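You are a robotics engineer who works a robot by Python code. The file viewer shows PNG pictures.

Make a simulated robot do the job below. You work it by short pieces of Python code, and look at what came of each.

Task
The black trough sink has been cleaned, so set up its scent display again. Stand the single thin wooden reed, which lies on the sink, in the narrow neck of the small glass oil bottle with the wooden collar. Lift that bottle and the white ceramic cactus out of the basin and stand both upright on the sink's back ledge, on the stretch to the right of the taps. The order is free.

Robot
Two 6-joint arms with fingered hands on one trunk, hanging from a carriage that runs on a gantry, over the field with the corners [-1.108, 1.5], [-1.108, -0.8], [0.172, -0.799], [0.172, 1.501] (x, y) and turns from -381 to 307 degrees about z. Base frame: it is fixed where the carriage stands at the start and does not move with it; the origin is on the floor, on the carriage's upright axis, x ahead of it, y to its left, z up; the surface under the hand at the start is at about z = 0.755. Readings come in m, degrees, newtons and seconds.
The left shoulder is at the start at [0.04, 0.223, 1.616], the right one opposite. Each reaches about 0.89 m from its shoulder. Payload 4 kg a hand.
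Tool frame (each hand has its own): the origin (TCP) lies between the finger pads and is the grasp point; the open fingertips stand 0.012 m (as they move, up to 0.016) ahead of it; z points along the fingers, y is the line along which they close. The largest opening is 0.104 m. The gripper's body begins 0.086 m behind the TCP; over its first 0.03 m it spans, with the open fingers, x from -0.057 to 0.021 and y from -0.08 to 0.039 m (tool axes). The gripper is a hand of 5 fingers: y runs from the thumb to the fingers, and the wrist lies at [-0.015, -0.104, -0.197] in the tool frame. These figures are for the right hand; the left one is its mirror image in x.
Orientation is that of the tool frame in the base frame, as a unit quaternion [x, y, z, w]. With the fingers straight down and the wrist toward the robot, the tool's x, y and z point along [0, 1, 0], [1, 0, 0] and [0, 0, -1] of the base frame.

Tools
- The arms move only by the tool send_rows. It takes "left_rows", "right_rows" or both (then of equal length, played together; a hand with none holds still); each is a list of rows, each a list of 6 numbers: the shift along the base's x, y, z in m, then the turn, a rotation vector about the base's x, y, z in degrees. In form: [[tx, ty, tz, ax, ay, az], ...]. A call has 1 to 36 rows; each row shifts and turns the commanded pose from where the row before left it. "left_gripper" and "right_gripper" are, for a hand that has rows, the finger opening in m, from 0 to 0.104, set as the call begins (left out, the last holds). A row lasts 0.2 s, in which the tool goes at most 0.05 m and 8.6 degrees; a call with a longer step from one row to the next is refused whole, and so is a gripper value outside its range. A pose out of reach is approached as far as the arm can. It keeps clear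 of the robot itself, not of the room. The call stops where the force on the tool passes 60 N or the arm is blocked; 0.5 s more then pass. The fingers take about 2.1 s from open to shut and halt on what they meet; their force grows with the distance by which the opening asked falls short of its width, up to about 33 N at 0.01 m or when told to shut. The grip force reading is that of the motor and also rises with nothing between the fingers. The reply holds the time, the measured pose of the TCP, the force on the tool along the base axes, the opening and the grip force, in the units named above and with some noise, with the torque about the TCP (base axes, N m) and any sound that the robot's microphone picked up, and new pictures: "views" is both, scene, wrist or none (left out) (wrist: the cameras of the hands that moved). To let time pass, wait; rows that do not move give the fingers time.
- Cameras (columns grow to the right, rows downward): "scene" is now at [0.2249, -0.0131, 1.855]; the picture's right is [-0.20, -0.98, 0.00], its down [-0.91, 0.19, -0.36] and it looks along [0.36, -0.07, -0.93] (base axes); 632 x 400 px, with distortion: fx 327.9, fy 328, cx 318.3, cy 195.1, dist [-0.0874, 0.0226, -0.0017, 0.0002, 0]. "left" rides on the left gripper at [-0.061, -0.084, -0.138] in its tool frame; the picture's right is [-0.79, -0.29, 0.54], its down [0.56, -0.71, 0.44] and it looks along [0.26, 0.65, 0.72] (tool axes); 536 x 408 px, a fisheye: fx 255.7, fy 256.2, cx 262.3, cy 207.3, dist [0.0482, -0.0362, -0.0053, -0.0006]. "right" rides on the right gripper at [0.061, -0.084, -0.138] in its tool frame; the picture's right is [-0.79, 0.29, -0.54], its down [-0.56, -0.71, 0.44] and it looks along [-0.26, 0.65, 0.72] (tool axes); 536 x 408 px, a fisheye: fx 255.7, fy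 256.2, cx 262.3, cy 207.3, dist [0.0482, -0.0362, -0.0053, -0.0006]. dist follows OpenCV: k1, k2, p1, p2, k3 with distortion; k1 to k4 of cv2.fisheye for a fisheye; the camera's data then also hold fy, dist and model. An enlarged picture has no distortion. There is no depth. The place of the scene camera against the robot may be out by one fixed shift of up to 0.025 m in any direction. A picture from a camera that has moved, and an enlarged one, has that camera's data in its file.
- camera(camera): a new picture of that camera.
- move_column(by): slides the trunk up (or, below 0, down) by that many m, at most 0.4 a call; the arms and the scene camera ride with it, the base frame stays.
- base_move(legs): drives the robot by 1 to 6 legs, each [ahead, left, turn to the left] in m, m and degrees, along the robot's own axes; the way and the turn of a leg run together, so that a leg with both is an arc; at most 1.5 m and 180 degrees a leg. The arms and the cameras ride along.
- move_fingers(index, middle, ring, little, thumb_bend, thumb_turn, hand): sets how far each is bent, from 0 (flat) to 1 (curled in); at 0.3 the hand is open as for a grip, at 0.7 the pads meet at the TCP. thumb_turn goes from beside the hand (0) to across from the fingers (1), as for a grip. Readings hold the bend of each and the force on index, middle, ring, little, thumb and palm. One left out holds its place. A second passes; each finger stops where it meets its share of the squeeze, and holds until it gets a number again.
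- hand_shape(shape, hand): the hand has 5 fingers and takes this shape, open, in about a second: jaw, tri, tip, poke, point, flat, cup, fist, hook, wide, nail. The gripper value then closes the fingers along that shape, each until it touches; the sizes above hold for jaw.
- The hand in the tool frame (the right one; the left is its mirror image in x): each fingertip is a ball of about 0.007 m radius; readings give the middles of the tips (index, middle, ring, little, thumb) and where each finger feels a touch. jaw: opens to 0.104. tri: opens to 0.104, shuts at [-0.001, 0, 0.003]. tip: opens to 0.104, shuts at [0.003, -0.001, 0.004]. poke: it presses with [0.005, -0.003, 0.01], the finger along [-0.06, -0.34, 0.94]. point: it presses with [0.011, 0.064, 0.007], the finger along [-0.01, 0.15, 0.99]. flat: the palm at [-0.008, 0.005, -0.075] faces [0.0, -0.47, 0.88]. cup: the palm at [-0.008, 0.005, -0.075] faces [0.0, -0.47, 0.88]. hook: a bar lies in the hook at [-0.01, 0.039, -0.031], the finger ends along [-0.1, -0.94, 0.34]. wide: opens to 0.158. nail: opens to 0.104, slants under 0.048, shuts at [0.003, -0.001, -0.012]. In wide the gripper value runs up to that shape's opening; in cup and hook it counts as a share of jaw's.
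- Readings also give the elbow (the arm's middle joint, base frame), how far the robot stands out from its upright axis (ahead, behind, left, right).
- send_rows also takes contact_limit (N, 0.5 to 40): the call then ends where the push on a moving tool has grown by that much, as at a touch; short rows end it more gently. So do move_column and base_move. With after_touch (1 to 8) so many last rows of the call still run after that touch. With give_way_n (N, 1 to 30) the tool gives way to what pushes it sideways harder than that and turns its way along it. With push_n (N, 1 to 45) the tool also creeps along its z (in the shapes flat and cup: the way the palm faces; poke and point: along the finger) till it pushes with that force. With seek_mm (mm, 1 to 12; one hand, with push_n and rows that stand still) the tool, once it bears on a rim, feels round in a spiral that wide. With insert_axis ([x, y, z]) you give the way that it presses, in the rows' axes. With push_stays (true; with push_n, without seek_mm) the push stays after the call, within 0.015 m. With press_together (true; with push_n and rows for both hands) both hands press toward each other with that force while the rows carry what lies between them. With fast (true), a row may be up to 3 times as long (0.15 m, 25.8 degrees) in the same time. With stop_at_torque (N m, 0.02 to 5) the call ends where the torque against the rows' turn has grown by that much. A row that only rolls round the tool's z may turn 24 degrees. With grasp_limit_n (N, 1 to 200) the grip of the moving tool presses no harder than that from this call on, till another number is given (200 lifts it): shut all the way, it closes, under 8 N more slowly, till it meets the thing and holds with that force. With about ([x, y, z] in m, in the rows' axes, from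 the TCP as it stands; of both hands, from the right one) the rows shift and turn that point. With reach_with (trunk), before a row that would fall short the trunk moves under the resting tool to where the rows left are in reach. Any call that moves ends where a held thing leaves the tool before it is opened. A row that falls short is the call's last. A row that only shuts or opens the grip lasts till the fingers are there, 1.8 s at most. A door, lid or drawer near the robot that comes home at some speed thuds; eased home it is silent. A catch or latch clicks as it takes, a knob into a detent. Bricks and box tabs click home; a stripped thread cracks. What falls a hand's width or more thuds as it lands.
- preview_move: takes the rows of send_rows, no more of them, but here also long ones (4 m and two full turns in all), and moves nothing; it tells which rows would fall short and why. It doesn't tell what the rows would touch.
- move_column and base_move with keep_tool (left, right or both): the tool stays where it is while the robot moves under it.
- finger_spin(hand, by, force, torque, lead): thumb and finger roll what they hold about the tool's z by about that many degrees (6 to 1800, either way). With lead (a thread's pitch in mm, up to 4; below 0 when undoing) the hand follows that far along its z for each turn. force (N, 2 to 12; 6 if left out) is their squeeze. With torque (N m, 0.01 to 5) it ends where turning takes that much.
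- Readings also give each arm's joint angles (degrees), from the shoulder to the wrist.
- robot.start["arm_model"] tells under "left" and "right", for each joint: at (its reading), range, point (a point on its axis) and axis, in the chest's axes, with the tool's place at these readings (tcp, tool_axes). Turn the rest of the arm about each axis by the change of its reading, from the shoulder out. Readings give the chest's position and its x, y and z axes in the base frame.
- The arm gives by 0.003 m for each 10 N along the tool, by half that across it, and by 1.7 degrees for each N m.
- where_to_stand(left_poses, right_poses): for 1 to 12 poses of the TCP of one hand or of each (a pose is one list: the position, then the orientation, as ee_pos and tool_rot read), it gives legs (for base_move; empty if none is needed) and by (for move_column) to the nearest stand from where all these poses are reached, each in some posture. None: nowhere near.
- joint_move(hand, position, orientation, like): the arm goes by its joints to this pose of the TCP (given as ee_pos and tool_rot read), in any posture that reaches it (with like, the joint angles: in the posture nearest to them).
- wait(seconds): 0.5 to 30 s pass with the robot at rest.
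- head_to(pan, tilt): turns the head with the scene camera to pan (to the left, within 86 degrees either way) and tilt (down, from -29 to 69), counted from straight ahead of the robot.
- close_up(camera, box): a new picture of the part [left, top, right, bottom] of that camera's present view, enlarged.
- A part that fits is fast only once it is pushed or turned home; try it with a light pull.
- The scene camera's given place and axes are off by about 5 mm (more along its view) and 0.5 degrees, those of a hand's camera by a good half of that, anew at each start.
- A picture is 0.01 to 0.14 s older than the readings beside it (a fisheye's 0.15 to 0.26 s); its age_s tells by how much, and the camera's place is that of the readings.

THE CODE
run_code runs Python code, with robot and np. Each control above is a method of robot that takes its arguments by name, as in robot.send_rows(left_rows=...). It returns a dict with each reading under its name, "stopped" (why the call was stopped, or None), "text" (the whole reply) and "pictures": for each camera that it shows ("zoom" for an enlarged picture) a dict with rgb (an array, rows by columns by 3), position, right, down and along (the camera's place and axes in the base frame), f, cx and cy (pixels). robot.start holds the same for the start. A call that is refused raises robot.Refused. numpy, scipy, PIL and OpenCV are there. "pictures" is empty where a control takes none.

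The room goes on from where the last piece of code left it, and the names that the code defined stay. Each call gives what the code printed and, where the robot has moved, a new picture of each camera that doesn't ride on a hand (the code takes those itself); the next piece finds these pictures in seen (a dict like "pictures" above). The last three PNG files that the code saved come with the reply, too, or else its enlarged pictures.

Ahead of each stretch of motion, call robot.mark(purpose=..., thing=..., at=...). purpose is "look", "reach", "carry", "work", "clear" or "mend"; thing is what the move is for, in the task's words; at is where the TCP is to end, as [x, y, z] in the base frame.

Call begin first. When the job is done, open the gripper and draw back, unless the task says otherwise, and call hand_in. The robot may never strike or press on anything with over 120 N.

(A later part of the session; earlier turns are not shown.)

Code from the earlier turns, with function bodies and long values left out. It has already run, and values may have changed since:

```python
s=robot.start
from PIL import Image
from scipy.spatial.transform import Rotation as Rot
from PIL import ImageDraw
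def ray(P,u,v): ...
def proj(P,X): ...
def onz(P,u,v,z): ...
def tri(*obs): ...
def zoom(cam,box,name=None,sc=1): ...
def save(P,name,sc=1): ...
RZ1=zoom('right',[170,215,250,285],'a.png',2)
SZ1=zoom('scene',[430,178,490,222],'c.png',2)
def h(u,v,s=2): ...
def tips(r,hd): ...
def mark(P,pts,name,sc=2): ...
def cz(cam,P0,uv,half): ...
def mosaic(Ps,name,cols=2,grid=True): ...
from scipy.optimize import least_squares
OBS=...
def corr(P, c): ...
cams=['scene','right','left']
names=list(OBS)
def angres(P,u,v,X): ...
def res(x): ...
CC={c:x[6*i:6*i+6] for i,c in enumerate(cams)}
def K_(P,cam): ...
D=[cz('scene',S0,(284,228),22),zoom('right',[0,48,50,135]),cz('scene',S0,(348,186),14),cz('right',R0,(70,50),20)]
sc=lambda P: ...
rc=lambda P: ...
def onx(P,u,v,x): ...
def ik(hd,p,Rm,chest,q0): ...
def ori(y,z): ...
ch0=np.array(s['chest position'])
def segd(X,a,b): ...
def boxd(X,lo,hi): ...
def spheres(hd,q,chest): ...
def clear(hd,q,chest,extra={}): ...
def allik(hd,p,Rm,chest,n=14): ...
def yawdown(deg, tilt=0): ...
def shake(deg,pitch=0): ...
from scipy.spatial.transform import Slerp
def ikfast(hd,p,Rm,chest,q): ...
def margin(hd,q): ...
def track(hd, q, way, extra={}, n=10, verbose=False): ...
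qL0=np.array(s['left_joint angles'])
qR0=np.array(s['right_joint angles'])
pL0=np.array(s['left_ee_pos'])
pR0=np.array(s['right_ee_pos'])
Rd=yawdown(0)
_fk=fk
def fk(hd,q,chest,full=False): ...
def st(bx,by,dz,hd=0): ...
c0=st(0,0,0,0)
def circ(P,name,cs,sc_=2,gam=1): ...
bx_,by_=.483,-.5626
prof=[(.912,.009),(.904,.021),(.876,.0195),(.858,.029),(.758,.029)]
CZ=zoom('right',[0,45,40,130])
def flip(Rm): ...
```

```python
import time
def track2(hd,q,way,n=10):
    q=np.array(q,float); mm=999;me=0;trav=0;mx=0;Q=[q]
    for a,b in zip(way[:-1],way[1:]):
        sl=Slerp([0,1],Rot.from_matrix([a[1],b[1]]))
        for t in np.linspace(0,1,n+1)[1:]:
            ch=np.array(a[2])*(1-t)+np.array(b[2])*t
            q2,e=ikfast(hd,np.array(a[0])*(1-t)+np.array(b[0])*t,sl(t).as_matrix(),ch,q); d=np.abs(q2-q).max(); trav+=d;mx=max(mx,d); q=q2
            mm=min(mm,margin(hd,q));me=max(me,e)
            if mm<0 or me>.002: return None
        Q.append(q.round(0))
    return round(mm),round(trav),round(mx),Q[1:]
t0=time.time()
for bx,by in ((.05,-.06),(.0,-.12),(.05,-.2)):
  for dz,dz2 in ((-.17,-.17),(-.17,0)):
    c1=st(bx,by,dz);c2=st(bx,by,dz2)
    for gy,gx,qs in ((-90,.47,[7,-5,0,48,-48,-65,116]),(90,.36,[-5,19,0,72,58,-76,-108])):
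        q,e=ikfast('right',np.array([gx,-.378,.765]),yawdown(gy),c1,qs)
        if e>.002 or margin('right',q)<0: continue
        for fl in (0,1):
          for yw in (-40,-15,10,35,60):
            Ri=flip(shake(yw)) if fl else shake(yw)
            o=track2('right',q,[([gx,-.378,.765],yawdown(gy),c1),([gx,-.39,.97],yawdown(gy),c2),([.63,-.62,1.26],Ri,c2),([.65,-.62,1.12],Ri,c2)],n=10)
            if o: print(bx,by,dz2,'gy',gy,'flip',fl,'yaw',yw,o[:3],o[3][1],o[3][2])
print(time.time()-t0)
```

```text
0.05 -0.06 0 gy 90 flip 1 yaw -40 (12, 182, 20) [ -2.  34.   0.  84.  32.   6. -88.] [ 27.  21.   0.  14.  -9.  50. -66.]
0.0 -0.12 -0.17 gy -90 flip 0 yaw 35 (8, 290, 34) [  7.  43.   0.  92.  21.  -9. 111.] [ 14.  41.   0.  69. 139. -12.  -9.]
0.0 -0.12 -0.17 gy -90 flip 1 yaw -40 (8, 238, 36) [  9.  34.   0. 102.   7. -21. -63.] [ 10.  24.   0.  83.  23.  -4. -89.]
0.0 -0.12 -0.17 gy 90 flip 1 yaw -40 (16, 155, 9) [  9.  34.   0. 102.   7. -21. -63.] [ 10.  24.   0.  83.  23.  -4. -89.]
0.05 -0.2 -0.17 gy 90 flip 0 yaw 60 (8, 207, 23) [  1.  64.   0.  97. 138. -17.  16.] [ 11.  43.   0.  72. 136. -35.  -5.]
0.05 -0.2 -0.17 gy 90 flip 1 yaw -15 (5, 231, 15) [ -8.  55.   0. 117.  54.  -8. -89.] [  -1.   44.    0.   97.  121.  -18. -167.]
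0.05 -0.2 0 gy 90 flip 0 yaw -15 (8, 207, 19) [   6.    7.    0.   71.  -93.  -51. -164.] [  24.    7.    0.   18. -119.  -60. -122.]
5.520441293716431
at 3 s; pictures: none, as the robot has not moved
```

```python
def full(bx,byA,byB,dz,yw,hB=0,verbose=False):
    cA0=st(0,0,0);cA1=st(bx,byA,0);cA=st(bx,byA,dz);cB=st(bx,byB,dz,hB)
    Rc=yawdown(-37);Rb=yawdown(-25);Rr=yawdown(90);Ri=shake(yw)
    Rzb=Rot.from_euler('z',hB,degrees=True)
    pc=np.array([.41,.02,1.09]); pc2=Rzb.apply(pc-[bx,byA,0])+[bx,byB,0]; Rc2=Rzb.as_matrix()@Rc
    way=[(pR0,Rd,cA0),([.5-bx,.03-byA,1.06-dz],Rc,cA0),([.5,.03,1.06],Rc,cA),([.5,.03,.935],Rc,cA),(pc,Rc,cA),(pc2,Rc2,cB),([.65,-.45,1.095],Rc,cB),([.65,-.45,1.073],Rc,cB),([.63,-.45,1.15],Rc,cB),
     ([.483,-.563,1.0],Rb,cB),([.483,-.563,.89],Rb,cB),([.53,-.58,1.06],Rb,cB),([.652,-.62,1.03],Rb,cB),([.64,-.62,1.09],Rb,cB),
     ([.36,-.39,.95],Rr,cB),([.36,-.378,.765],Rr,cB),([.38,-.39,.97],Rr,cB),([.62,-.62,1.26],Ri,cB),([.65,-.62,1.12],Ri,cB)]
    if verbose: return track('right',qR0,way,verbose=True,n=10)
    return track2('right',qR0,way,n=10)
for bx in (0,.04):
  for byB,hB in ((-.14,0),(-.2,0),(-.08,-15)):
    for dz in (-.13,-.18):
      for yw in (55,70):
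        o=full(bx,.3,byB,dz,yw,hB); print(bx,byB,hB,dz,yw,o and (o[:3],o[3][-2],o[3][-1]))
```

```text
0 -0.14 0 -0.13 55 ((8, 753, 21), array([ 13.,  53.,   0.,  79., 130., -27.,  14.]), array([ 40.,  36.,   0.,  21., 133., -57., -24.]))
0 -0.14 0 -0.13 70 None
0 -0.14 0 -0.18 55 ((7, 704, 27), array([ 12.,  58.,   0.,  87., 123., -23.,  27.]), array([ 26.,  41.,   0.,  52., 131., -42.,  -6.]))
0 -0.14 0 -0.18 70 None
0 -0.2 0 -0.13 55 ((8, 762, 34), array([  8.,  48.,   0.,  93., 106., -19.,  34.]), array([ 23.,  34.,   0.,  54., 132., -39., -13.]))
0 -0.2 0 -0.13 70 None
0 -0.2 0 -0.18 55 ((6, 747, 43), array([  8.,  51.,   0.,  99.,  89., -18.,  54.]), array([ 18.,  38.,   0.,  69., 124., -31.,   2.]))
0 -0.2 0 -0.18 70 ((6, 693, 20), array([ 20.,  51.,   0.,  82., 122., -42.,  22.]), array([ 35.,  37.,   0.,  42., 123., -59.,  -7.]))
0 -0.08 -15 -0.13 55 None
0 -0.08 -15 -0.13 70 None
0 -0.08 -15 -0.18 55 None
0 -0.08 -15 -0.18 70 None
0.04 -0.14 0 -0.13 55 ((6, 712, 20), array([  2.,  62.,   0.,  84., 153., -24.,  -1.]), array([ 21.,  41.,   0.,  48., 141., -46., -17.]))
0.04 -0.14 0 -0.13 70 None
0.04 -0.14 0 -0.18 55 ((3, 687, 20), array([  1.,  69.,   0.,  89., 158., -19.,   2.]), array([ 15.,  46.,   0.,  63., 140., -37.,  -7.]))
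0.04 -0.14 0 -0.18 70 ((3, 686, 19), array([ 16.,  61.,   0.,  75., 141., -47.,  11.]), array([ 37.,  42.,   0.,  31., 127., -69., -12.]))
0.04 -0.2 0 -0.13 55 ((6, 727, 26), array([ -1.,  59.,   0.,  98., 135., -12.,  14.]), array([ 13.,  38.,   0.,  65., 139., -34., -13.]))
0.04 -0.2 0 -0.13 70 ((6, 712, 20), array([ 10.,  55.,   0.,  82., 137., -40.,   9.]), array([ 29.,  37.,   0.,  40., 130., -62., -15.]))
0.04 -0.2 0 -0.18 55 ((3, 767, 64), array([ -4.,  62.,   0., 107.,  98.,  -5.,  54.]), array([  9.,  43.,   0.,  78., 133., -26.,  -0.]))
0.04 -0.2 0 -0.18 70 ((3, 681, 22), array([ 10.,  60.,   0.,  88., 137., -35.,  15.]), array([ 22.,  41.,   0.,  58., 130., -53.,  -3.]))
0.04 -0.08 -15 -0.13 55 None
0.04 -0.08 -15 -0.13 70 None
0.04 -0.08 -15 -0.18 55 None
0.04 -0.08 -15 -0.18 70 None
at 3 s; pictures: none, as the robot has not moved
```

```python
_=full(.03,.27,-.18,-.15,62,0,verbose=True)
print('left')
for p,Rm in (([.36,.46,1.24],Rd),([.42,.44,1.26],Rd),([.42,.44,1.26],ori([1,0,0],[.5,0,-.87])),([.45,.424,1.26],ori([1,0,0],[.3,0,-.95]))):
    track('left',qL0,[(pL0,Rd,c0),(p,Rm,c0)],verbose=True)
```

```text
[ 0.47 -0.24  1.21] [  5. -20.   0. 109. -39. -80.  28.] 3 0.0 (0.191, 'palm', 'mirror') 28 109
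   [0.5  0.03 1.06] [  5. -20.   0. 109. -39. -80.  28.] 3 0.0 (0.11, 'palm', 'tapL') 80 0
   [0.5   0.03  0.935] [ -0. -14.   0.  91. -38. -62.  43.] 4 0.0 (0.1, 'palm', 'tapL') 62 19
   [0.41 0.02 1.09] [ -6. -27.   0. 128. -42. -82.  17.] -4 0.0 (0.108, 'palm', 'tapL') 64 37
   [ 0.41 -0.43  1.09] [ -6. -27.   0. 128. -42. -82.  17.] -4 0.0 (0.149, 'palm', 'spout') 82 0
   [ 0.65  -0.45   1.095] [ 30.  -8.   0.  81. -30. -81.  36.] -1 0.0 (0.018, 'palm', 'mirror') 81 47
   [ 0.65  -0.45   1.073] [ 29.  -8.   0.  79. -30. -78.  37.] 15 0.0 (0.019, 'palm', 'mirror') 78 3
   [ 0.63 -0.45  1.15] [ 31. -10.   0.  91. -31. -91.  31.] 13 0.0 (0.022, 'palm', 'mirror') 80 13
   [ 0.483 -0.563  1.   ] [ -4.  15.   0. 109.  -3. -72.  31.] 15 0.0 (0.045, 'palm', 'mirror') 72 35
   [ 0.483 -0.563  0.89 ] [ -4.  11.   0.  89.  -8. -52.  32.] 34 0.0 (0.111, 'palm', 'ledge') 52 21
   [ 0.53 -0.58  1.06] [  6.  18.   0. 108.   1. -81.  29.] 34 0.0 (0.118, 'palm', 'ledge') 55 29
   [ 0.652 -0.62   1.03 ] [ 28.  16.   0.  72.   1. -66.  22.] 35 0.0 (0.055, 'palm', 'wall') 66 36
   [ 0.64 -0.62  1.09] [ 28.  18.   0.  83.   3. -77.  22.] 38 0.0 (0.028, 'palm', 'mirror') 67 11
   [ 0.36 -0.39  0.95] [  -7.   10.    0.  114.   48. -100.  -77.] 15 0.0 (0.057, 'palm', 'mirror') 75 99
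   [ 0.36  -0.378  0.765] [   1.    4.    0.   72.   42.  -77. -102.] 16 0.0 (0.072, 'cam', 'front') 77 43
   [ 0.38 -0.39  0.97] [  -4.   10.    0.  114.   49. -103.  -74.] 12 0.0 (0.075, 'cam', 'front') 80 43
   [ 0.62 -0.62  1.26] [  7.  59.   0.  88. 137. -28.  12.] 20 0.0 (0.076, 'palm', 'mirror') 28 124
   [ 0.65 -0.62  1.12] [ 22.  40.   0.  53. 133. -48. -10.] 28 0.0 (0.069, 'palm', 'mirror') 29 35
left
   [0.36 0.46 1.24] [-29.  67.   0. 135.  64. -44.  16.] 9 0.591 (0.084, 'palm', 'mirror') 33 107
   [0.42 0.44 1.26] [-38.  88.   0. 124.  29. -35.  64.] 20 0.007 (0.078, 'palm', 'mirror') 35 86
   [0.42 0.44 1.26] [-46.  77.   0. 109. -71. -23. 144.] 20 0.1 (0.083, 'palm', 'mirror') 19 163
   [0.45  0.424 1.26 ] [-27.  58.   0. 122.  11. -37.  49.] 22 0.0 (0.078, 'palm', 'mirror') 37 69
at 3 s; pictures: none, as the robot has not moved
```

```python
last=s
def pose(hd,r=None):
    r=r or last; return np.array(r[hd+'_ee_pos'],float),Rot.from_quat(r[hd+'_tool_rot']).as_matrix()
def mkpath(way,v=.04,w=7.,rnd=.04,n=None,ease=2.0):
    # way: [(p,R),...] -> poses, one per row; corners rounded, eased ends
    P=[np.array(a[0],float) for a in way];Rs=Rot.from_matrix([a[1] for a in way])
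    L=[max(np.linalg.norm(P[i+1]-P[i])/v,np.degrees((Rs[i+1]*Rs[i].inv()).magnitude())/w,1e-3) for i in range(len(P)-1)]
    T=np.r_[0,np.cumsum(L)];sl=Slerp(T,Rs);PP=np.array(P)
    def at(t):
        t=np.clip(t,0,T[-1]); hw=min(rnd/v,t,T[-1]-t); ts=np.clip(t+np.linspace(-hw,hw,9),0,T[-1])
        return np.array([np.interp(ts,T,PP[:,k]).mean() for k in range(3)]),sl(ts).mean().as_matrix()
    N=n or int(np.ceil(T[-1]+ease))
    sp=np.minimum(1,np.minimum(np.arange(N)+.7,N-.3-np.arange(N))/max(ease,.7)); ts=np.cumsum(sp)/sp.sum()*T[-1]
    return [at(t) for t in ts]
def torows(p0,R0,poses):
    rows=[]
    for p,Rm in poses:
        rows.append([float(x) for x in np.r_[p-p0,np.degrees(Rot.from_matrix(Rm@R0.T).as_rotvec())]]);p0,R0=p,Rm
    return rows
def plan(hd,way,**k):
    p0,R0=pose(hd); poses=mkpath([(p0,R0)]+way,**k); return torows(p0,R0,poses),poses
def stand(r=None):
    r=r or last; return np.r_[r['chest position'],r['robot x, y, heading'][2]]
def check(hd,poses,extra={},ch=None):
    q=np.array(last[hd+'_joint angles']);ch=stand() if ch is None else ch;mm=999;mx=0;cl=(9,);me=0
    for p,Rm in poses:
        q2,e=ikfast(hd,p,Rm,ch,q);mx=max(mx,np.abs(q2-q).max());q=q2;mm=min(mm,margin(hd,q));cl=min(cl,clear(hd,q,ch,extra)[0]);me=max(me,e)
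    print(hd,len(poses),'rows; margin',round(mm),'max step',round(mx),'err',round(me,4),cl,'end q',q.round(0))
def show(r,hd='right'):
    global last; last=r
    print('stopped',r['stopped'],'t',r['time'])
    for k in ('ee_pos','tool_rot','ft_force','wrist_torque','opening','grip_force','shape','bend','finger forces','joint angles'): print(' ',k,r.get(hd+'_'+k))
    print('  base',r['robot x, y, heading'],r['chest position'])
    known=('time','left_','right_','trunk travel','robot x','stands out','chest','head pan')
    for l in r['text'].split('\n'):
        if not l.startswith(known) or 'touch' in l: print('  |',l)
Rc=yawdown(-37)
rr,pr_=plan('right',[([.5,.03-.34,1.15],Rc)],v=.04); check('right',pr_)
rl,pl_=plan('left',[([.46,.44,1.20],Rd)],n=len(rr)); check('left',pl_)
print(robot.preview_move(left_rows=rl,right_rows=rr)['text'])
o=full(0,.34,-.19,-.17,62,0,verbose=True)
```

```text
right 9 rows; margin 19 max step 15 err 0.0001 (0.152, 'palm', 'tapR') end q [  6.  -4.   0.  98. -26. -74.  37.]
left 9 rows; margin 32 max step 5 err 0.0 (0.067, 'palm', 'mirror') end q [ -7.  42.   0. 112.  33. -64.  16.]
every row is in reach
left fingertips at the last pose, as now bent (base frame): [[0.518, 0.43, 1.196], [0.519, 0.451, 1.195], [0.519, 0.472, 1.199], [0.515, 0.496, 1.217], [0.401, 0.441, 1.197]]
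right fingertips at the last pose, as now bent (base frame): [[0.553, -0.336, 1.147], [0.541, -0.354, 1.146], [0.528, -0.371, 1.15], [0.511, -0.387, 1.168], [0.453, -0.275, 1.148]]
   [ 0.5  -0.31  1.23] [ 11.  -5.   0. 108. -26. -88.  30.] 18 0.0 (0.161, 'palm', 'mirror') 26 97
   [0.5  0.03 1.06] [ 11.  -5.   0. 108. -26. -88.  30.] 18 0.0 (0.108, 'palm', 'tapL') 88 0
   [0.5   0.03  0.935] [  5.  -3.   0.  91. -27. -67.  41.] 19 0.0 (0.099, 'fore', 'towel') 67 21
   [0.41 0.02 1.09] [  0.  -4.   0. 128. -25. -96.  26.] 16 0.0 (0.1, 'fore', 'towel') 69 37
   [ 0.41 -0.51  1.09] [  0.  -4.   0. 128. -25. -96.  26.] 16 0.0 (0.107, 'elbow', 'towel') 96 0
   [ 0.65  -0.45   1.095] [ 36.  -9.   0.  74. -31. -81.  37.] 14 0.0 (0.018, 'palm', 'mirror') 81 54
   [ 0.65  -0.45   1.073] [ 35.  -9.   0.  72. -31. -78.  39.] 14 0.0 (0.019, 'palm', 'mirror') 78 3
   [ 0.63 -0.45  1.15] [ 37. -10.   0.  84. -31. -90.  32.] 13 0.0 (0.022, 'palm', 'mirror') 79 12
   [ 0.483 -0.563  1.   ] [  2.  12.   0. 107.  -5. -75.  28.] 14 0.0 (0.045, 'palm', 'mirror') 75 35
   [ 0.483 -0.563  0.89 ] [  1.   9.   0.  88.  -9. -55.  30.] 32 0.0 (0.108, 'fore', 'front') 55 20
   [ 0.53 -0.58  1.06] [ 13.  15.   0. 104.  -1. -84.  26.] 31 0.0 (0.115, 'fore', 'front') 58 28
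   [ 0.652 -0.62   1.03 ] [ 34.  13.   0.  66.  -1. -66.  21.] 33 0.0 (0.055, 'palm', 'wall') 66 38
   [ 0.64 -0.62  1.09] [ 34.  15.   0.  77.   0. -77.  20.] 37 0.0 (0.028, 'palm', 'mirror') 67 11
   [ 0.36 -0.39  0.95] [  -2.    7.    0.  113.   46. -104.  -75.] 11 0.0 (0.057, 'palm', 'mirror') 78 96
   [ 0.36  -0.378  0.765] [  4.   2.   0.  72.  40. -79. -99.] 13 0.0 (0.072, 'cam', 'front') 79 41
   [ 0.38 -0.39  0.97] [   2.    8.    0.  112.   47. -107.  -73.] 8 0.0 (0.075, 'cam', 'front') 82 40
   [ 0.62 -0.62  1.26] [ 14.  53.   0.  88. 119. -29.  27.] 16 0.0 (0.076, 'palm', 'mirror') 29 129
   [ 0.65 -0.62  1.12] [ 27.  37.   0.  53. 127. -47.  -6.] 37 0.0 (0.069, 'palm', 'mirror') 31 37
at 3 s; pictures: scene
```

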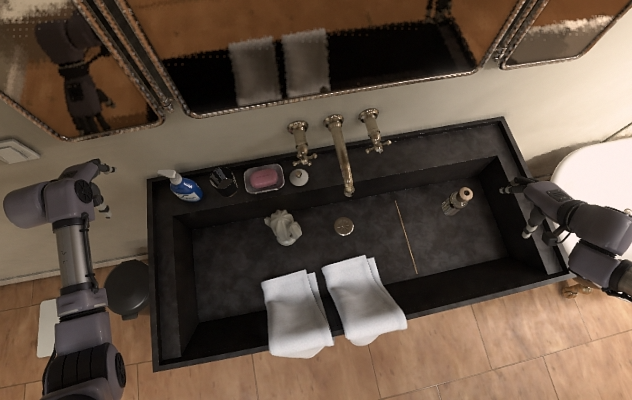

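```python
robot.mark(purpose='reach',thing='white ceramic cactus',at=[.5,.03,.935])
r=robot.send_rows(left_rows=rl,right_rows=rr,grasp_limit_n=24); show(r)
if not r['stopped']:
    r=robot.base_move(legs=[[0,.34,0]]); show(r); print(r['left_ee_pos'])
    R1=robot.camera(camera='right')['pictures']['right']; save(R1,'a.png',2)
```

```text
stopped None t 4.9
  ee_pos [0.4984, -0.3113, 1.1479]
  tool_rot [0.895, 0.446, 0.0, -0.002]
  ft_force [-0.4, 0.8, 1.5]
  wrist_torque [0.02, -0.01, 0.0]
  opening 0.1036
  grip_force 0.1
  shape jaw
  bend [0.3, 0.3, 0.3, 0.3, 0.3, 0.98]
  finger forces [0.0, 0.0, 0.0, 0.0, 0.0, 0.1]
  joint angles [6.2, -3.6, 0.0, 97.9, -25.4, -74.2, 36.8]
  base [0.0003, -0.0004, 0.1] [-0.0003, -0.0001, 1.6157]
  | left joints allow a turn about the tool's z of: [100.0, -110.0]
  | right joints allow a turn about the tool's z of: [90.0, -140.0]
stopped None t 7.2
  ee_pos [0.501, 0.0371, 1.1492]
  tool_rot [0.892, 0.453, 0.0, -0.001]
  ft_force [0.4, -0.5, -0.5]
  wrist_torque [0.01, 0.02, 0.01]
  opening 0.1036
  grip_force 0.1
  shape jaw
  bend [0.3, 0.3, 0.3, 0.3, 0.3, 0.98]
  finger forces [0.0, 0.0, 0.0, 0.0, 0.0, 0.0]
  joint angles [6.2, -3.4, 0.0, 97.8, -25.2, -74.0, 36.8]
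  base [-0.0033, 0.3403, 0.7] [-0.0008, 0.3406, 1.6161]
[0.4535, 0.7871, 1.1996]
at 7 s; pictures: scene, a.png
```

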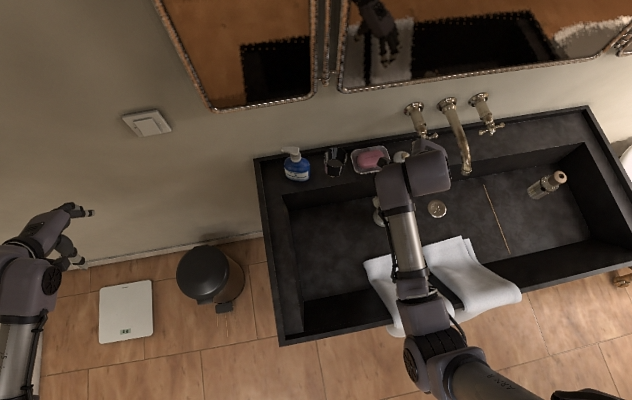

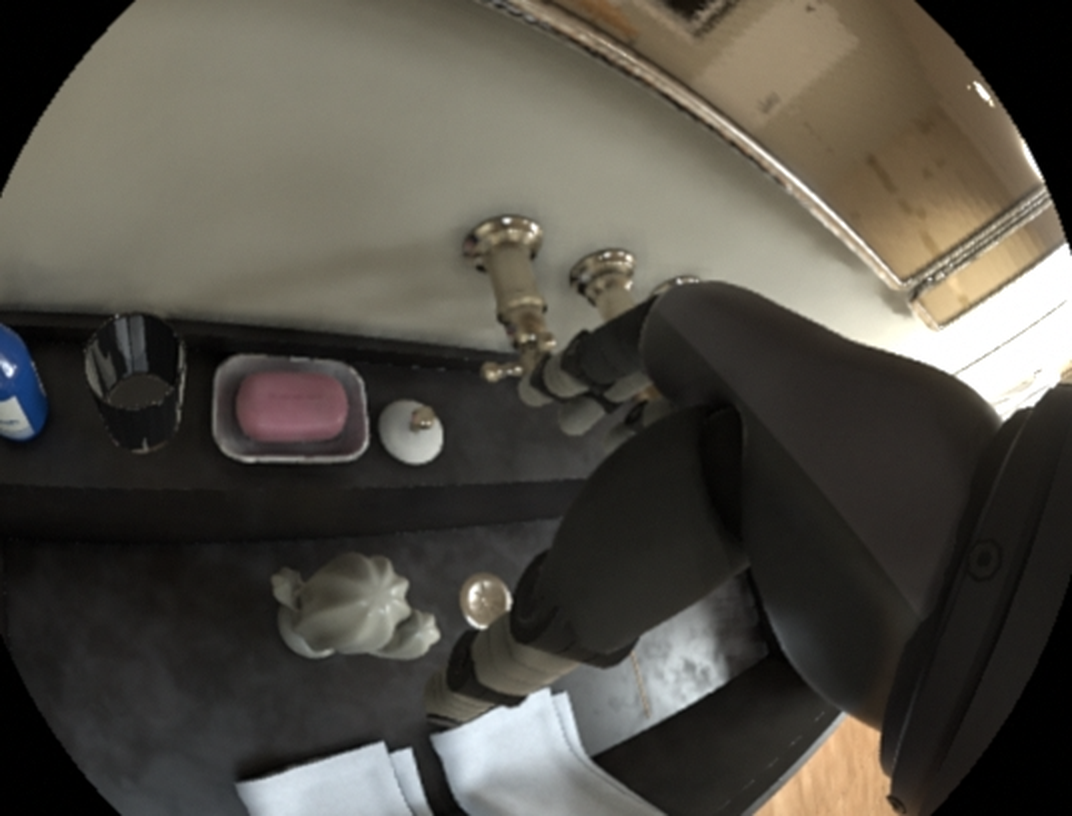

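```python
RZ4=zoom('right',[128,262,226,345],'a.png',2)
F=[cz('right',R1,(243,300),22),cz('right',R1,(146,200),25),cz('scene',seen['scene'],(437,208),14),cz('scene',seen['scene'],(548,184),20)]
mosaic(F,'b.png')
F2=[cz('scene',seen['scene'],(496,218),40)]; save(F2[0],'c.png',2)
```

```text
b.png cell 632 536
at 7 s; pictures: a.png, b.png, c.png
```

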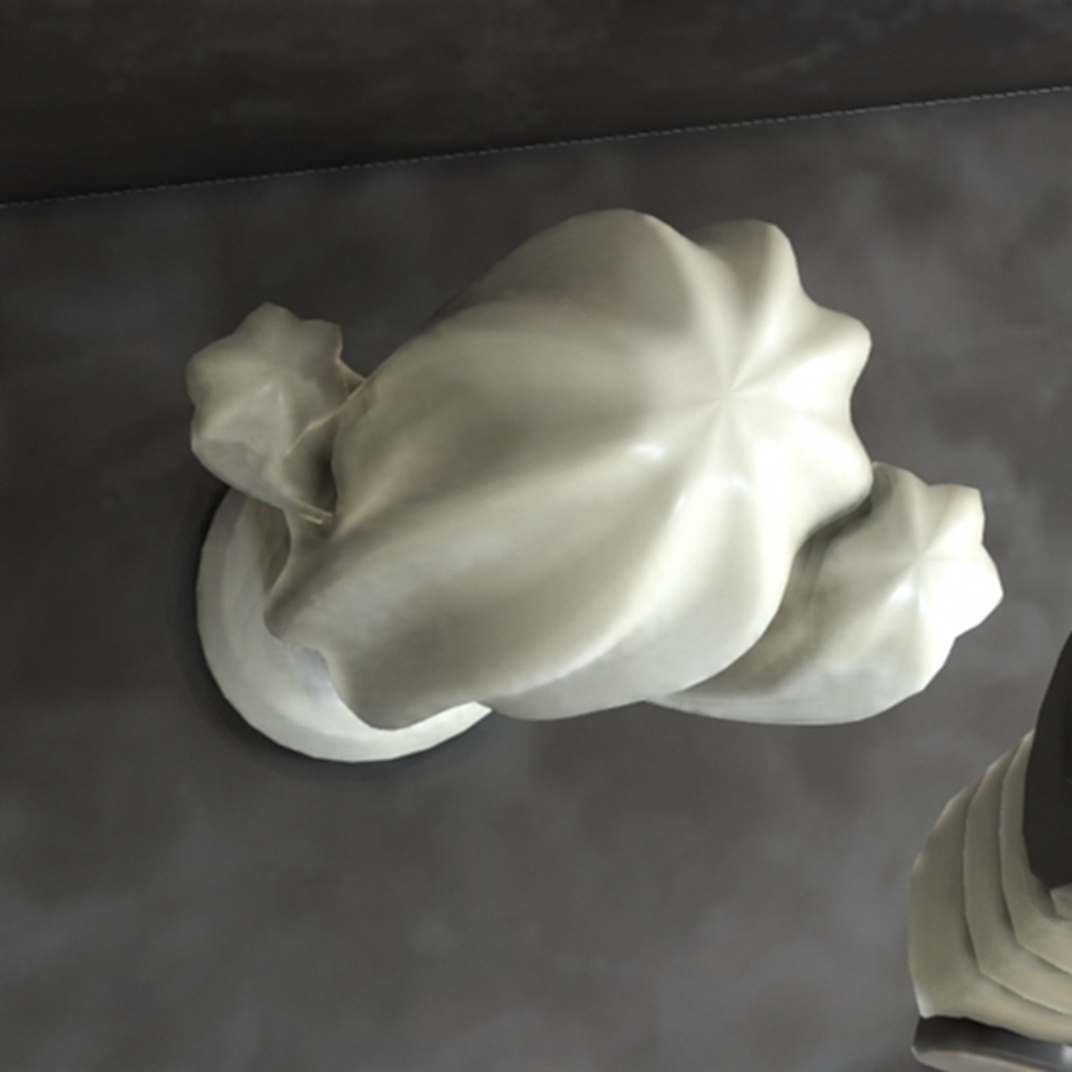

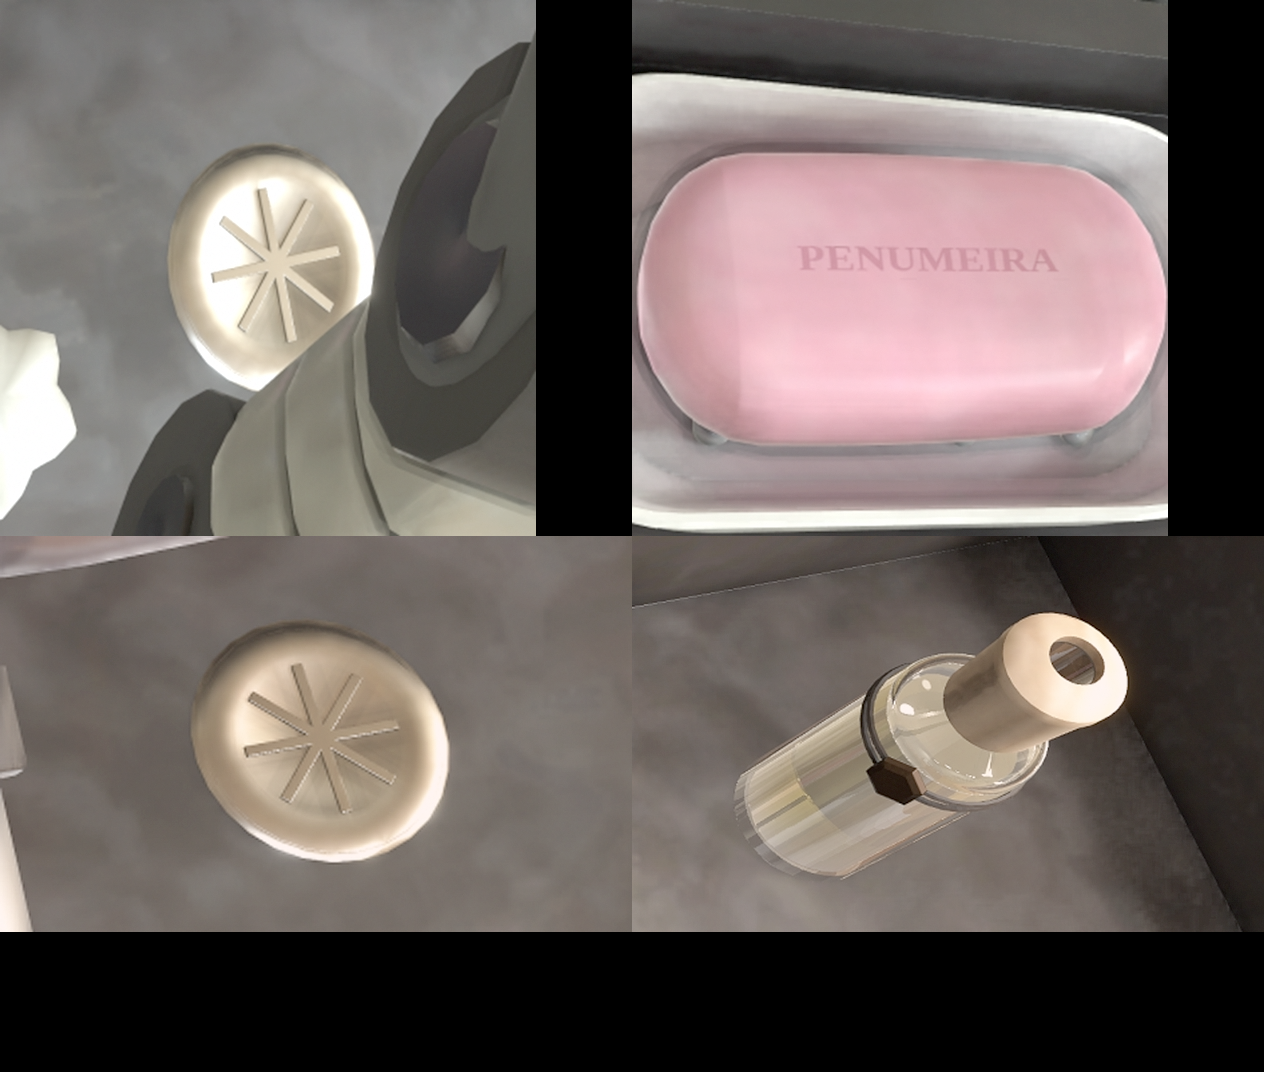

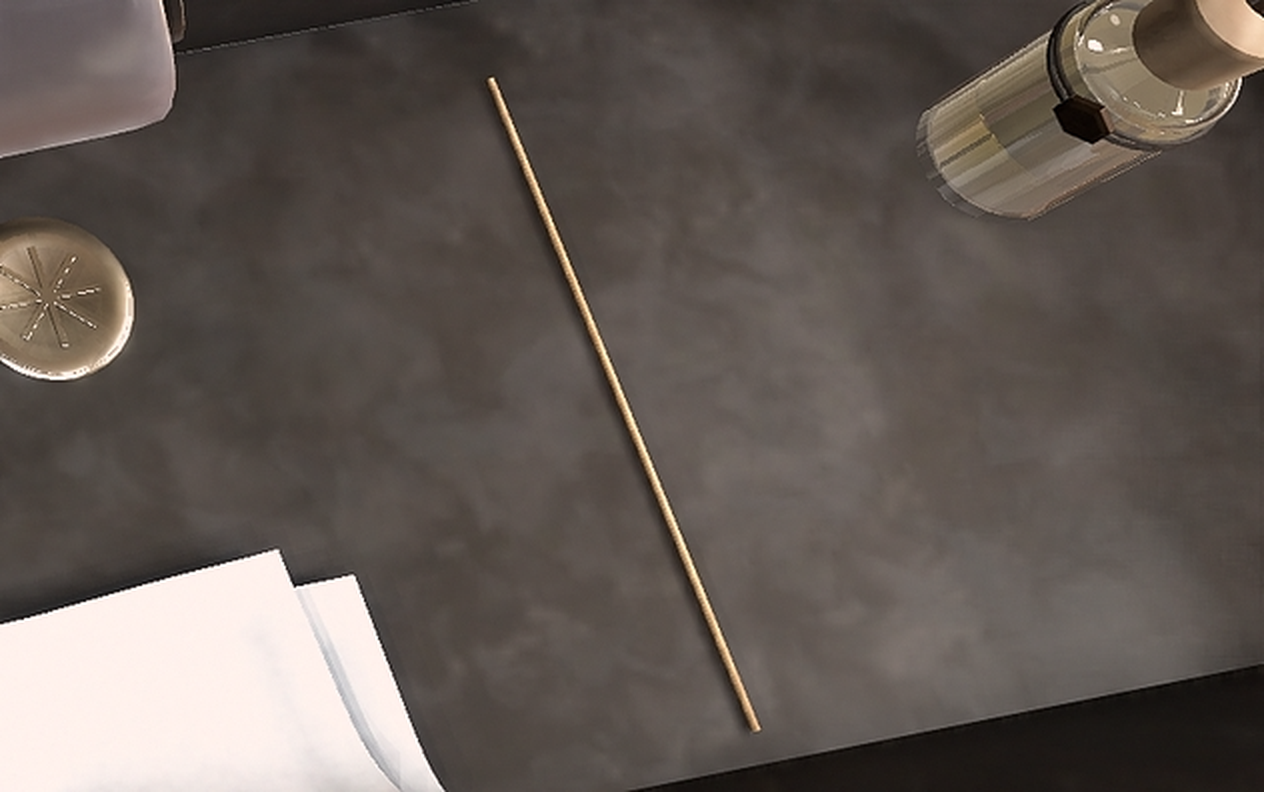

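```python
OBS['drain']+=[('right',F[0],277,265),('scene',F[2],321,739-536)]
OBS['soap']+=[('right',F[1],928-632,259)]
OBS['mouth']+=[('scene',F[3],1076-632,660-536)]
OBS['reedF']+=[('scene',F2[0],*h(491,79))];OBS['reedN']+=[('scene',F2[0],*h(756,730))]
OBS['cactop']=[('scene',D[0],288,100),('right',RZ4,*h(727,401))]
OBS['bigarm']=[('scene',D[0],406,178),('right',RZ4,*h(921,558))]
OBS['smallarm']=[('scene',D[0],172,127),('right',RZ4,*h(270,378))]
def refit(pr=True):
    global names,CC,PT
    names=list(OBS)
    x0=np.concatenate([np.concatenate([CC[c] for c in cams])]+[tri(*[(corr(o[1],CC[o[0]]),o[2],o[3]) for o in OBS[n]])[0] for n in names])
    sol=least_squares(res,x0,x_scale=0.01,loss='soft_l1'); x=sol.x
    CC={c:x[6*i:6*i+6] for i,c in enumerate(cams)};PT={n:x[18+3*i:21+3*i] for i,n in enumerate(names)}
    print('cost',sol.cost)
    for c in cams: print(c,CC[c][:3]*1000,np.degrees(CC[c][3:]))
    for n in names: print(n,PT[n].round(4).tolist(),[round(float(np.linalg.norm(angres(corr(P,CC[c]),u,v,PT[n]))*np.linalg.norm(PT[n]-P['position'])*1000),1) for c,P,u,v in OBS[n]])
refit()
T=PT['cactop']
circ(rc(RZ4),'a.png',[([T[0],T[1],z],r) for z,r in [(.76,.034),(.90,.036),(.935,.034),(.96,.026)]])
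```

```text
cost 14.901863410832455
scene [  9.227   9.379 -17.511] [-0.049  0.283  0.113]
right [ 0.384 -1.502 -0.38 ] [-0.118  0.064 -0.029]
left [-0.539 -0.132 -2.431] [-0.114  0.053 -0.09 ]
mouth [0.4814, -0.5634, 0.913] [0.1, 0.8, 0.3]
reedF [0.5508, -0.3791, 0.7603] [0.2, 0.9, 0.4]
reedN [0.2831, -0.3779, 0.7602] [0.0, 0.2, 0.4]
C [0.6119, -0.2793, 1.0629] [0.1, 0.0]
tapR [0.6226, -0.3075, 1.0755] [0.5, 0.1]
tapL [0.6224, -0.2513, 1.05] [0.2, 0.1]
tapT [0.6226, -0.2662, 1.0913] [0.3, 0.1]
drain [0.4961, -0.1742, 0.7597] [0.2, 0.0, 0.1, 0.9]
outBL [0.7334, 0.4362, 0.9184] [0.2, 0.0]
inBL [0.7189, 0.4175, 0.9196] [0.3, 0.0]
ledgeBL [0.7187, 0.4172, 0.8968] [0.2, 0.0]
basinTopBL [0.5993, 0.3655, 0.8967] [0.2, 0.0]
basinBotBL [0.5893, 0.3549, 0.7575] [0.6, 0.1]
basinBotBR [0.584, -0.7197, 0.7578] [0.4, 0.1]
soap [0.6575, 0.0601, 0.9371] [0.2, 0.1, 0.1]
cactop [0.5019, 0.0277, 0.9754] [0.6, 0.1]
bigarm [0.4764, -0.0053, 0.9546] [1.1, 0.1]
smallarm [0.5248, 0.0721, 0.9027] [0.0, 0.0]
at 7 s; pictures: a.png
```

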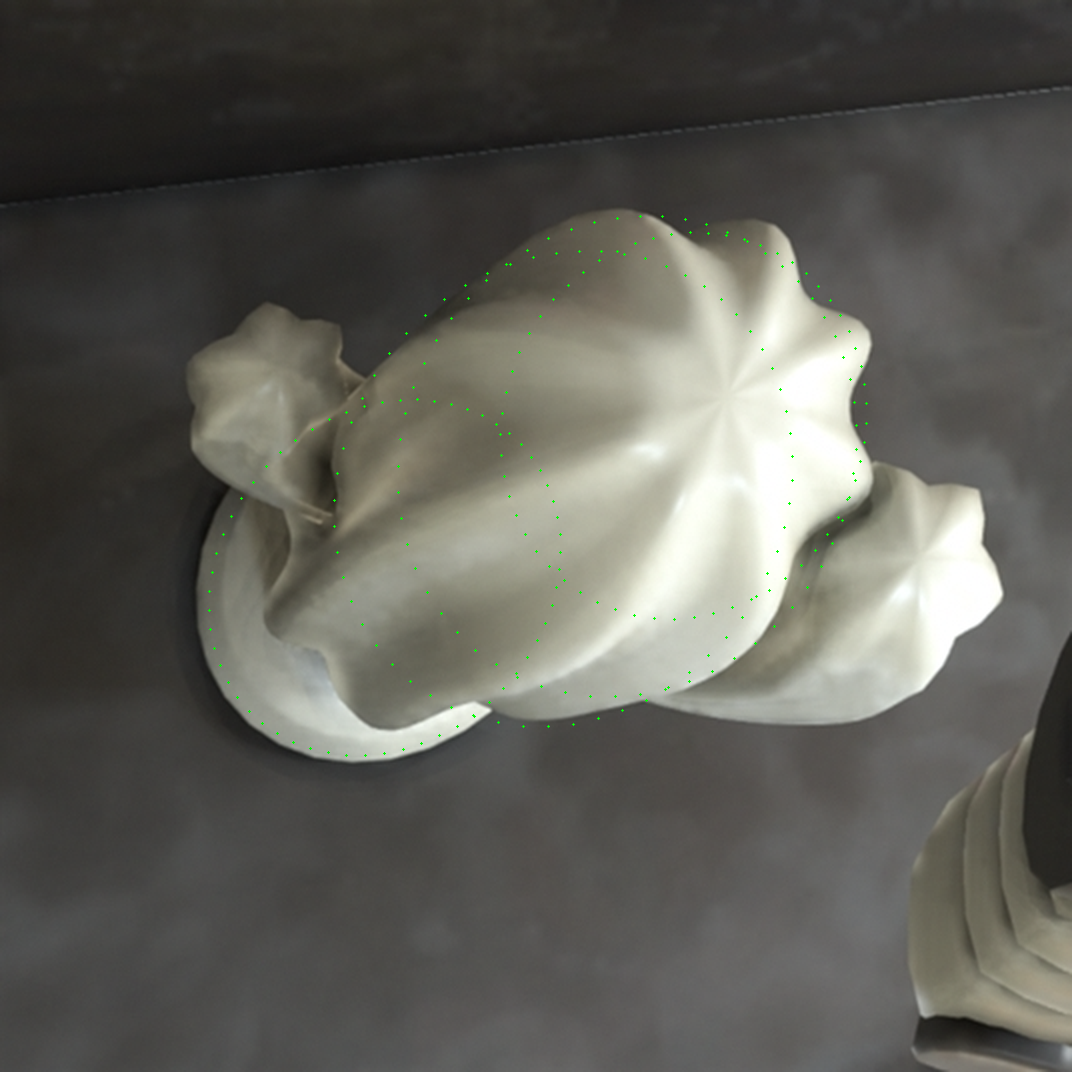

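```python
for uv,z in [((772,224),.957),((868,335),.957),((868,478),.957),((660,225),.955),((748,490),.968),((680,498),.968),((646,450),.968),((560,310),.95)]:
    X=onz(rc(RZ4),*h(*uv),z)-T; print(uv,round(np.degrees(np.arctan2(X[1],X[0])),1),round(np.hypot(X[0],X[1]),4))
for uv,z in [((266,35),.95),((333,36),.95),((385,80),.95),((212,80),.95)]:
    X=onz(sc(D[0]),*uv,z)-T; print(uv,round(np.degrees(np.arctan2(X[1],X[0])),1),round(np.hypot(X[0],X[1]),4))
for n in ('bigarm','smallarm'): X=PT[n]-T; print(n,np.degrees(np.arctan2(X[1],X[0])))
```

```text
(772, 224) -31.9 0.0306
(868, 335) -75.6 0.0297
(868, 478) -116.5 0.0287
(660, 225) -0.1 0.0285
(748, 490) -161.2 0.0122
(680, 498) 153.0 0.012
(646, 450) 111.5 0.01
(560, 310) 35.9 0.0238
(266, 35) 8.0 0.0332
(333, 36) -31.6 0.0329
(385, 80) -73.5 0.0329
(212, 80) 49.7 0.0323
bigarm -127.63235108258064
smallarm 62.66178792419447
at 7 s; pictures: none, as the robot has not moved
```

```python
robot.mark(purpose='reach',thing='white ceramic cactus',at=[.5015,.029,.926])
r=robot.move_column(by=-.17); show(r)
if not r['stopped']:
    Rg=yawdown(-52)
    rows,ps=plan('right',[([.5015,.029,.957],yawdown(-50)),([.5015,.029,.926],Rg)],v=.015,w=6,rnd=.008); check('right',ps)
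    r=robot.send_rows(right_rows=rows,views='both'); show(r)
    save(r['pictures']['right'],'a.png',2)
```

```text
stopped None t 9.9
  ee_pos [0.5025, 0.0357, 0.978]
  tool_rot [0.892, 0.453, 0.0, -0.001]
  ft_force [-0.1, 0.7, 0.4]
  wrist_torque [0.0, -0.03, 0.03]
  opening 0.1036
  grip_force 0.1
  shape jaw
  bend [0.3, 0.3, 0.3, 0.3, 0.3, 0.98]
  finger forces [0.0, 0.0, 0.1, 0.0, 0.0, 0.0]
  joint angles [6.2, -3.4, 0.0, 97.8, -25.2, -73.9, 36.9]
  base [-0.0036, 0.3408, 0.8] [-0.0023, 0.3409, 1.4474]
right 7 rows; margin 18 max step 6 err 0.0001 (0.089, 'cam', 'soap') end q [  8.  -5.   0.  84. -35. -70.  58.]
stopped None t 11.6
  ee_pos [0.502, 0.0298, 0.9266]
  tool_rot [0.945, 0.327, -0.002, 0.0]
  ft_force [0.1, 0.1, -0.5]
  wrist_torque [0.0, 0.0, -0.04]
  opening 0.1036
  grip_force 0.1
  shape jaw
  bend [0.3, 0.3, 0.3, 0.3, 0.3, 0.98]
  finger forces [0.0, 0.1, 0.0, 0.0, 0.0, 0.1]
  joint angles [7.6, -4.6, 0.0, 84.5, -35.2, -70.8, 57.7]
  base [-0.0036, 0.3408, 0.8] [-0.0023, 0.3409, 1.4474]
  | right joints allow a turn about the tool's z of: [120.0, -220.0]
at 12 s; pictures: scene, a.png
```

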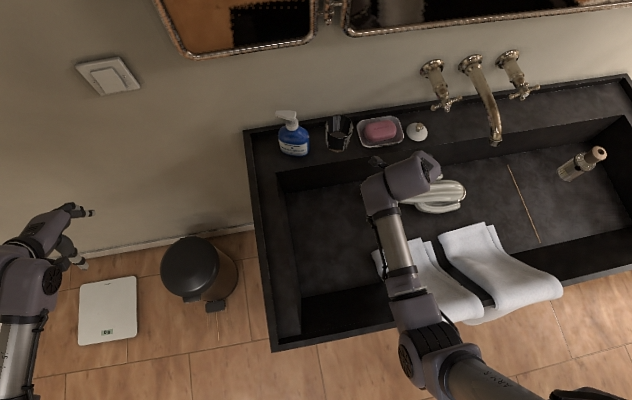

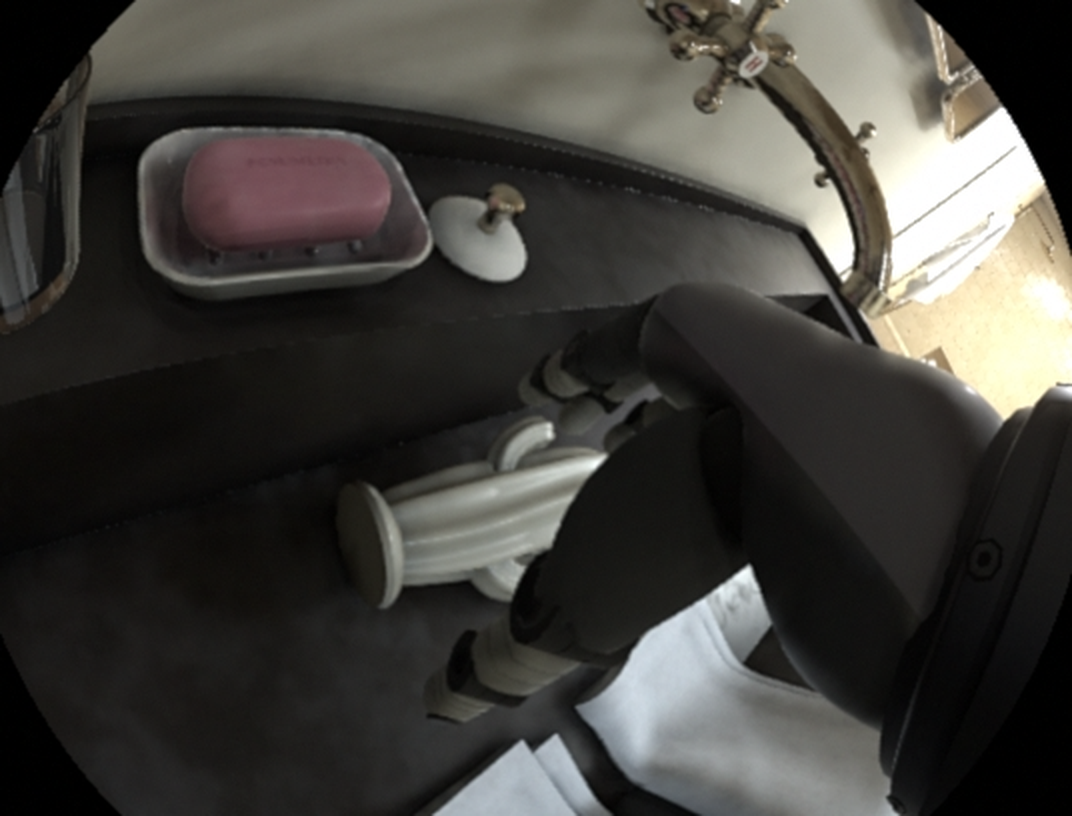

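```python
print(r['text'])
S2=robot.camera(camera='scene')['pictures']['scene'];R2=robot.camera(camera='right')['pictures']['right']
G1=zoom('scene',[365,150,485,235],'a.png',2); G2=zoom('right',[160,185,320,345]); 
Image.fromarray((255*(G2['rgb']/255.)**.7).astype(np.uint8)).resize((1072,1072),Image.LANCZOS).save('b.png')
```

```text
time: 11.6
left_ee_pos: [0.4541, 0.7875, 1.0282]
left_tool_rot: [0.703, 0.711, 0.0, 0.0]
left_ft_force: [1.1, 0.4, 0.0]
left_wrist_torque: [0.01, -0.03, 0.01]
left_opening: 0.1035
left_grip_force: 0.0
left_shape: jaw
left_bend: [0.3, 0.3, 0.3, 0.3, 0.3, 0.98]
left_finger forces: [0.0, 0.0, 0.0, 0.1, 0.0, 0.0]
left_fingertips: [[-0.0105, 0.0579, 0.003], [0.0094, 0.0589, 0.003], [0.031, 0.0584, -0.0005], [0.0545, 0.0553, -0.0182], [-0.0002, -0.0585, 0.0014]]
left_joint angles: [-7.1, 41.8, 0.0, 111.7, 32.3, -63.4, 16.0]
left_elbow: [0.0347, 0.7928, 1.1907]
right_ee_pos: [0.502, 0.0298, 0.9266]
right_tool_rot: [0.945, 0.327, -0.002, 0.0]
right_ft_force: [0.1, 0.1, -0.5]
right_wrist_torque: [0.0, 0.0, -0.04]
right_opening: 0.1036
right_grip_force: 0.1
right_shape: jaw
right_bend: [0.3, 0.3, 0.3, 0.3, 0.3, 0.98]
right_finger forces: [0.0, 0.1, 0.0, 0.0, 0.0, 0.1]
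right_fingertips: [[0.0112, 0.0577, 0.0026], [-0.01, 0.0596, 0.0041], [-0.0312, 0.0589, -0.0002], [-0.0552, 0.0556, -0.0179], [-0.0004, -0.0595, 0.0017]]
right_joint angles: [7.6, -4.6, 0.0, 84.5, -35.2, -70.8, 57.7]
right_elbow: [0.1137, 0.149, 1.1101]
right joints allow a turn about the tool's z of: [120.0, -220.0]
trunk travel left (down, up): [-0.619, 0.181]
robot x, y, heading: [-0.0036, 0.3408, 0.8]
stands out: [0.554, 0.094, 0.528, 0.405]
chest position: [-0.0023, 0.3409, 1.4474]
chest axes: [[0.9999, 0.0115, 0.0001], [-0.0115, 0.9999, 0.0], [-0.0001, 0.0, 1.0]]
head pan, tilt: [-11.5, 68.8]
at 12 s; pictures: a.png, b.png
```

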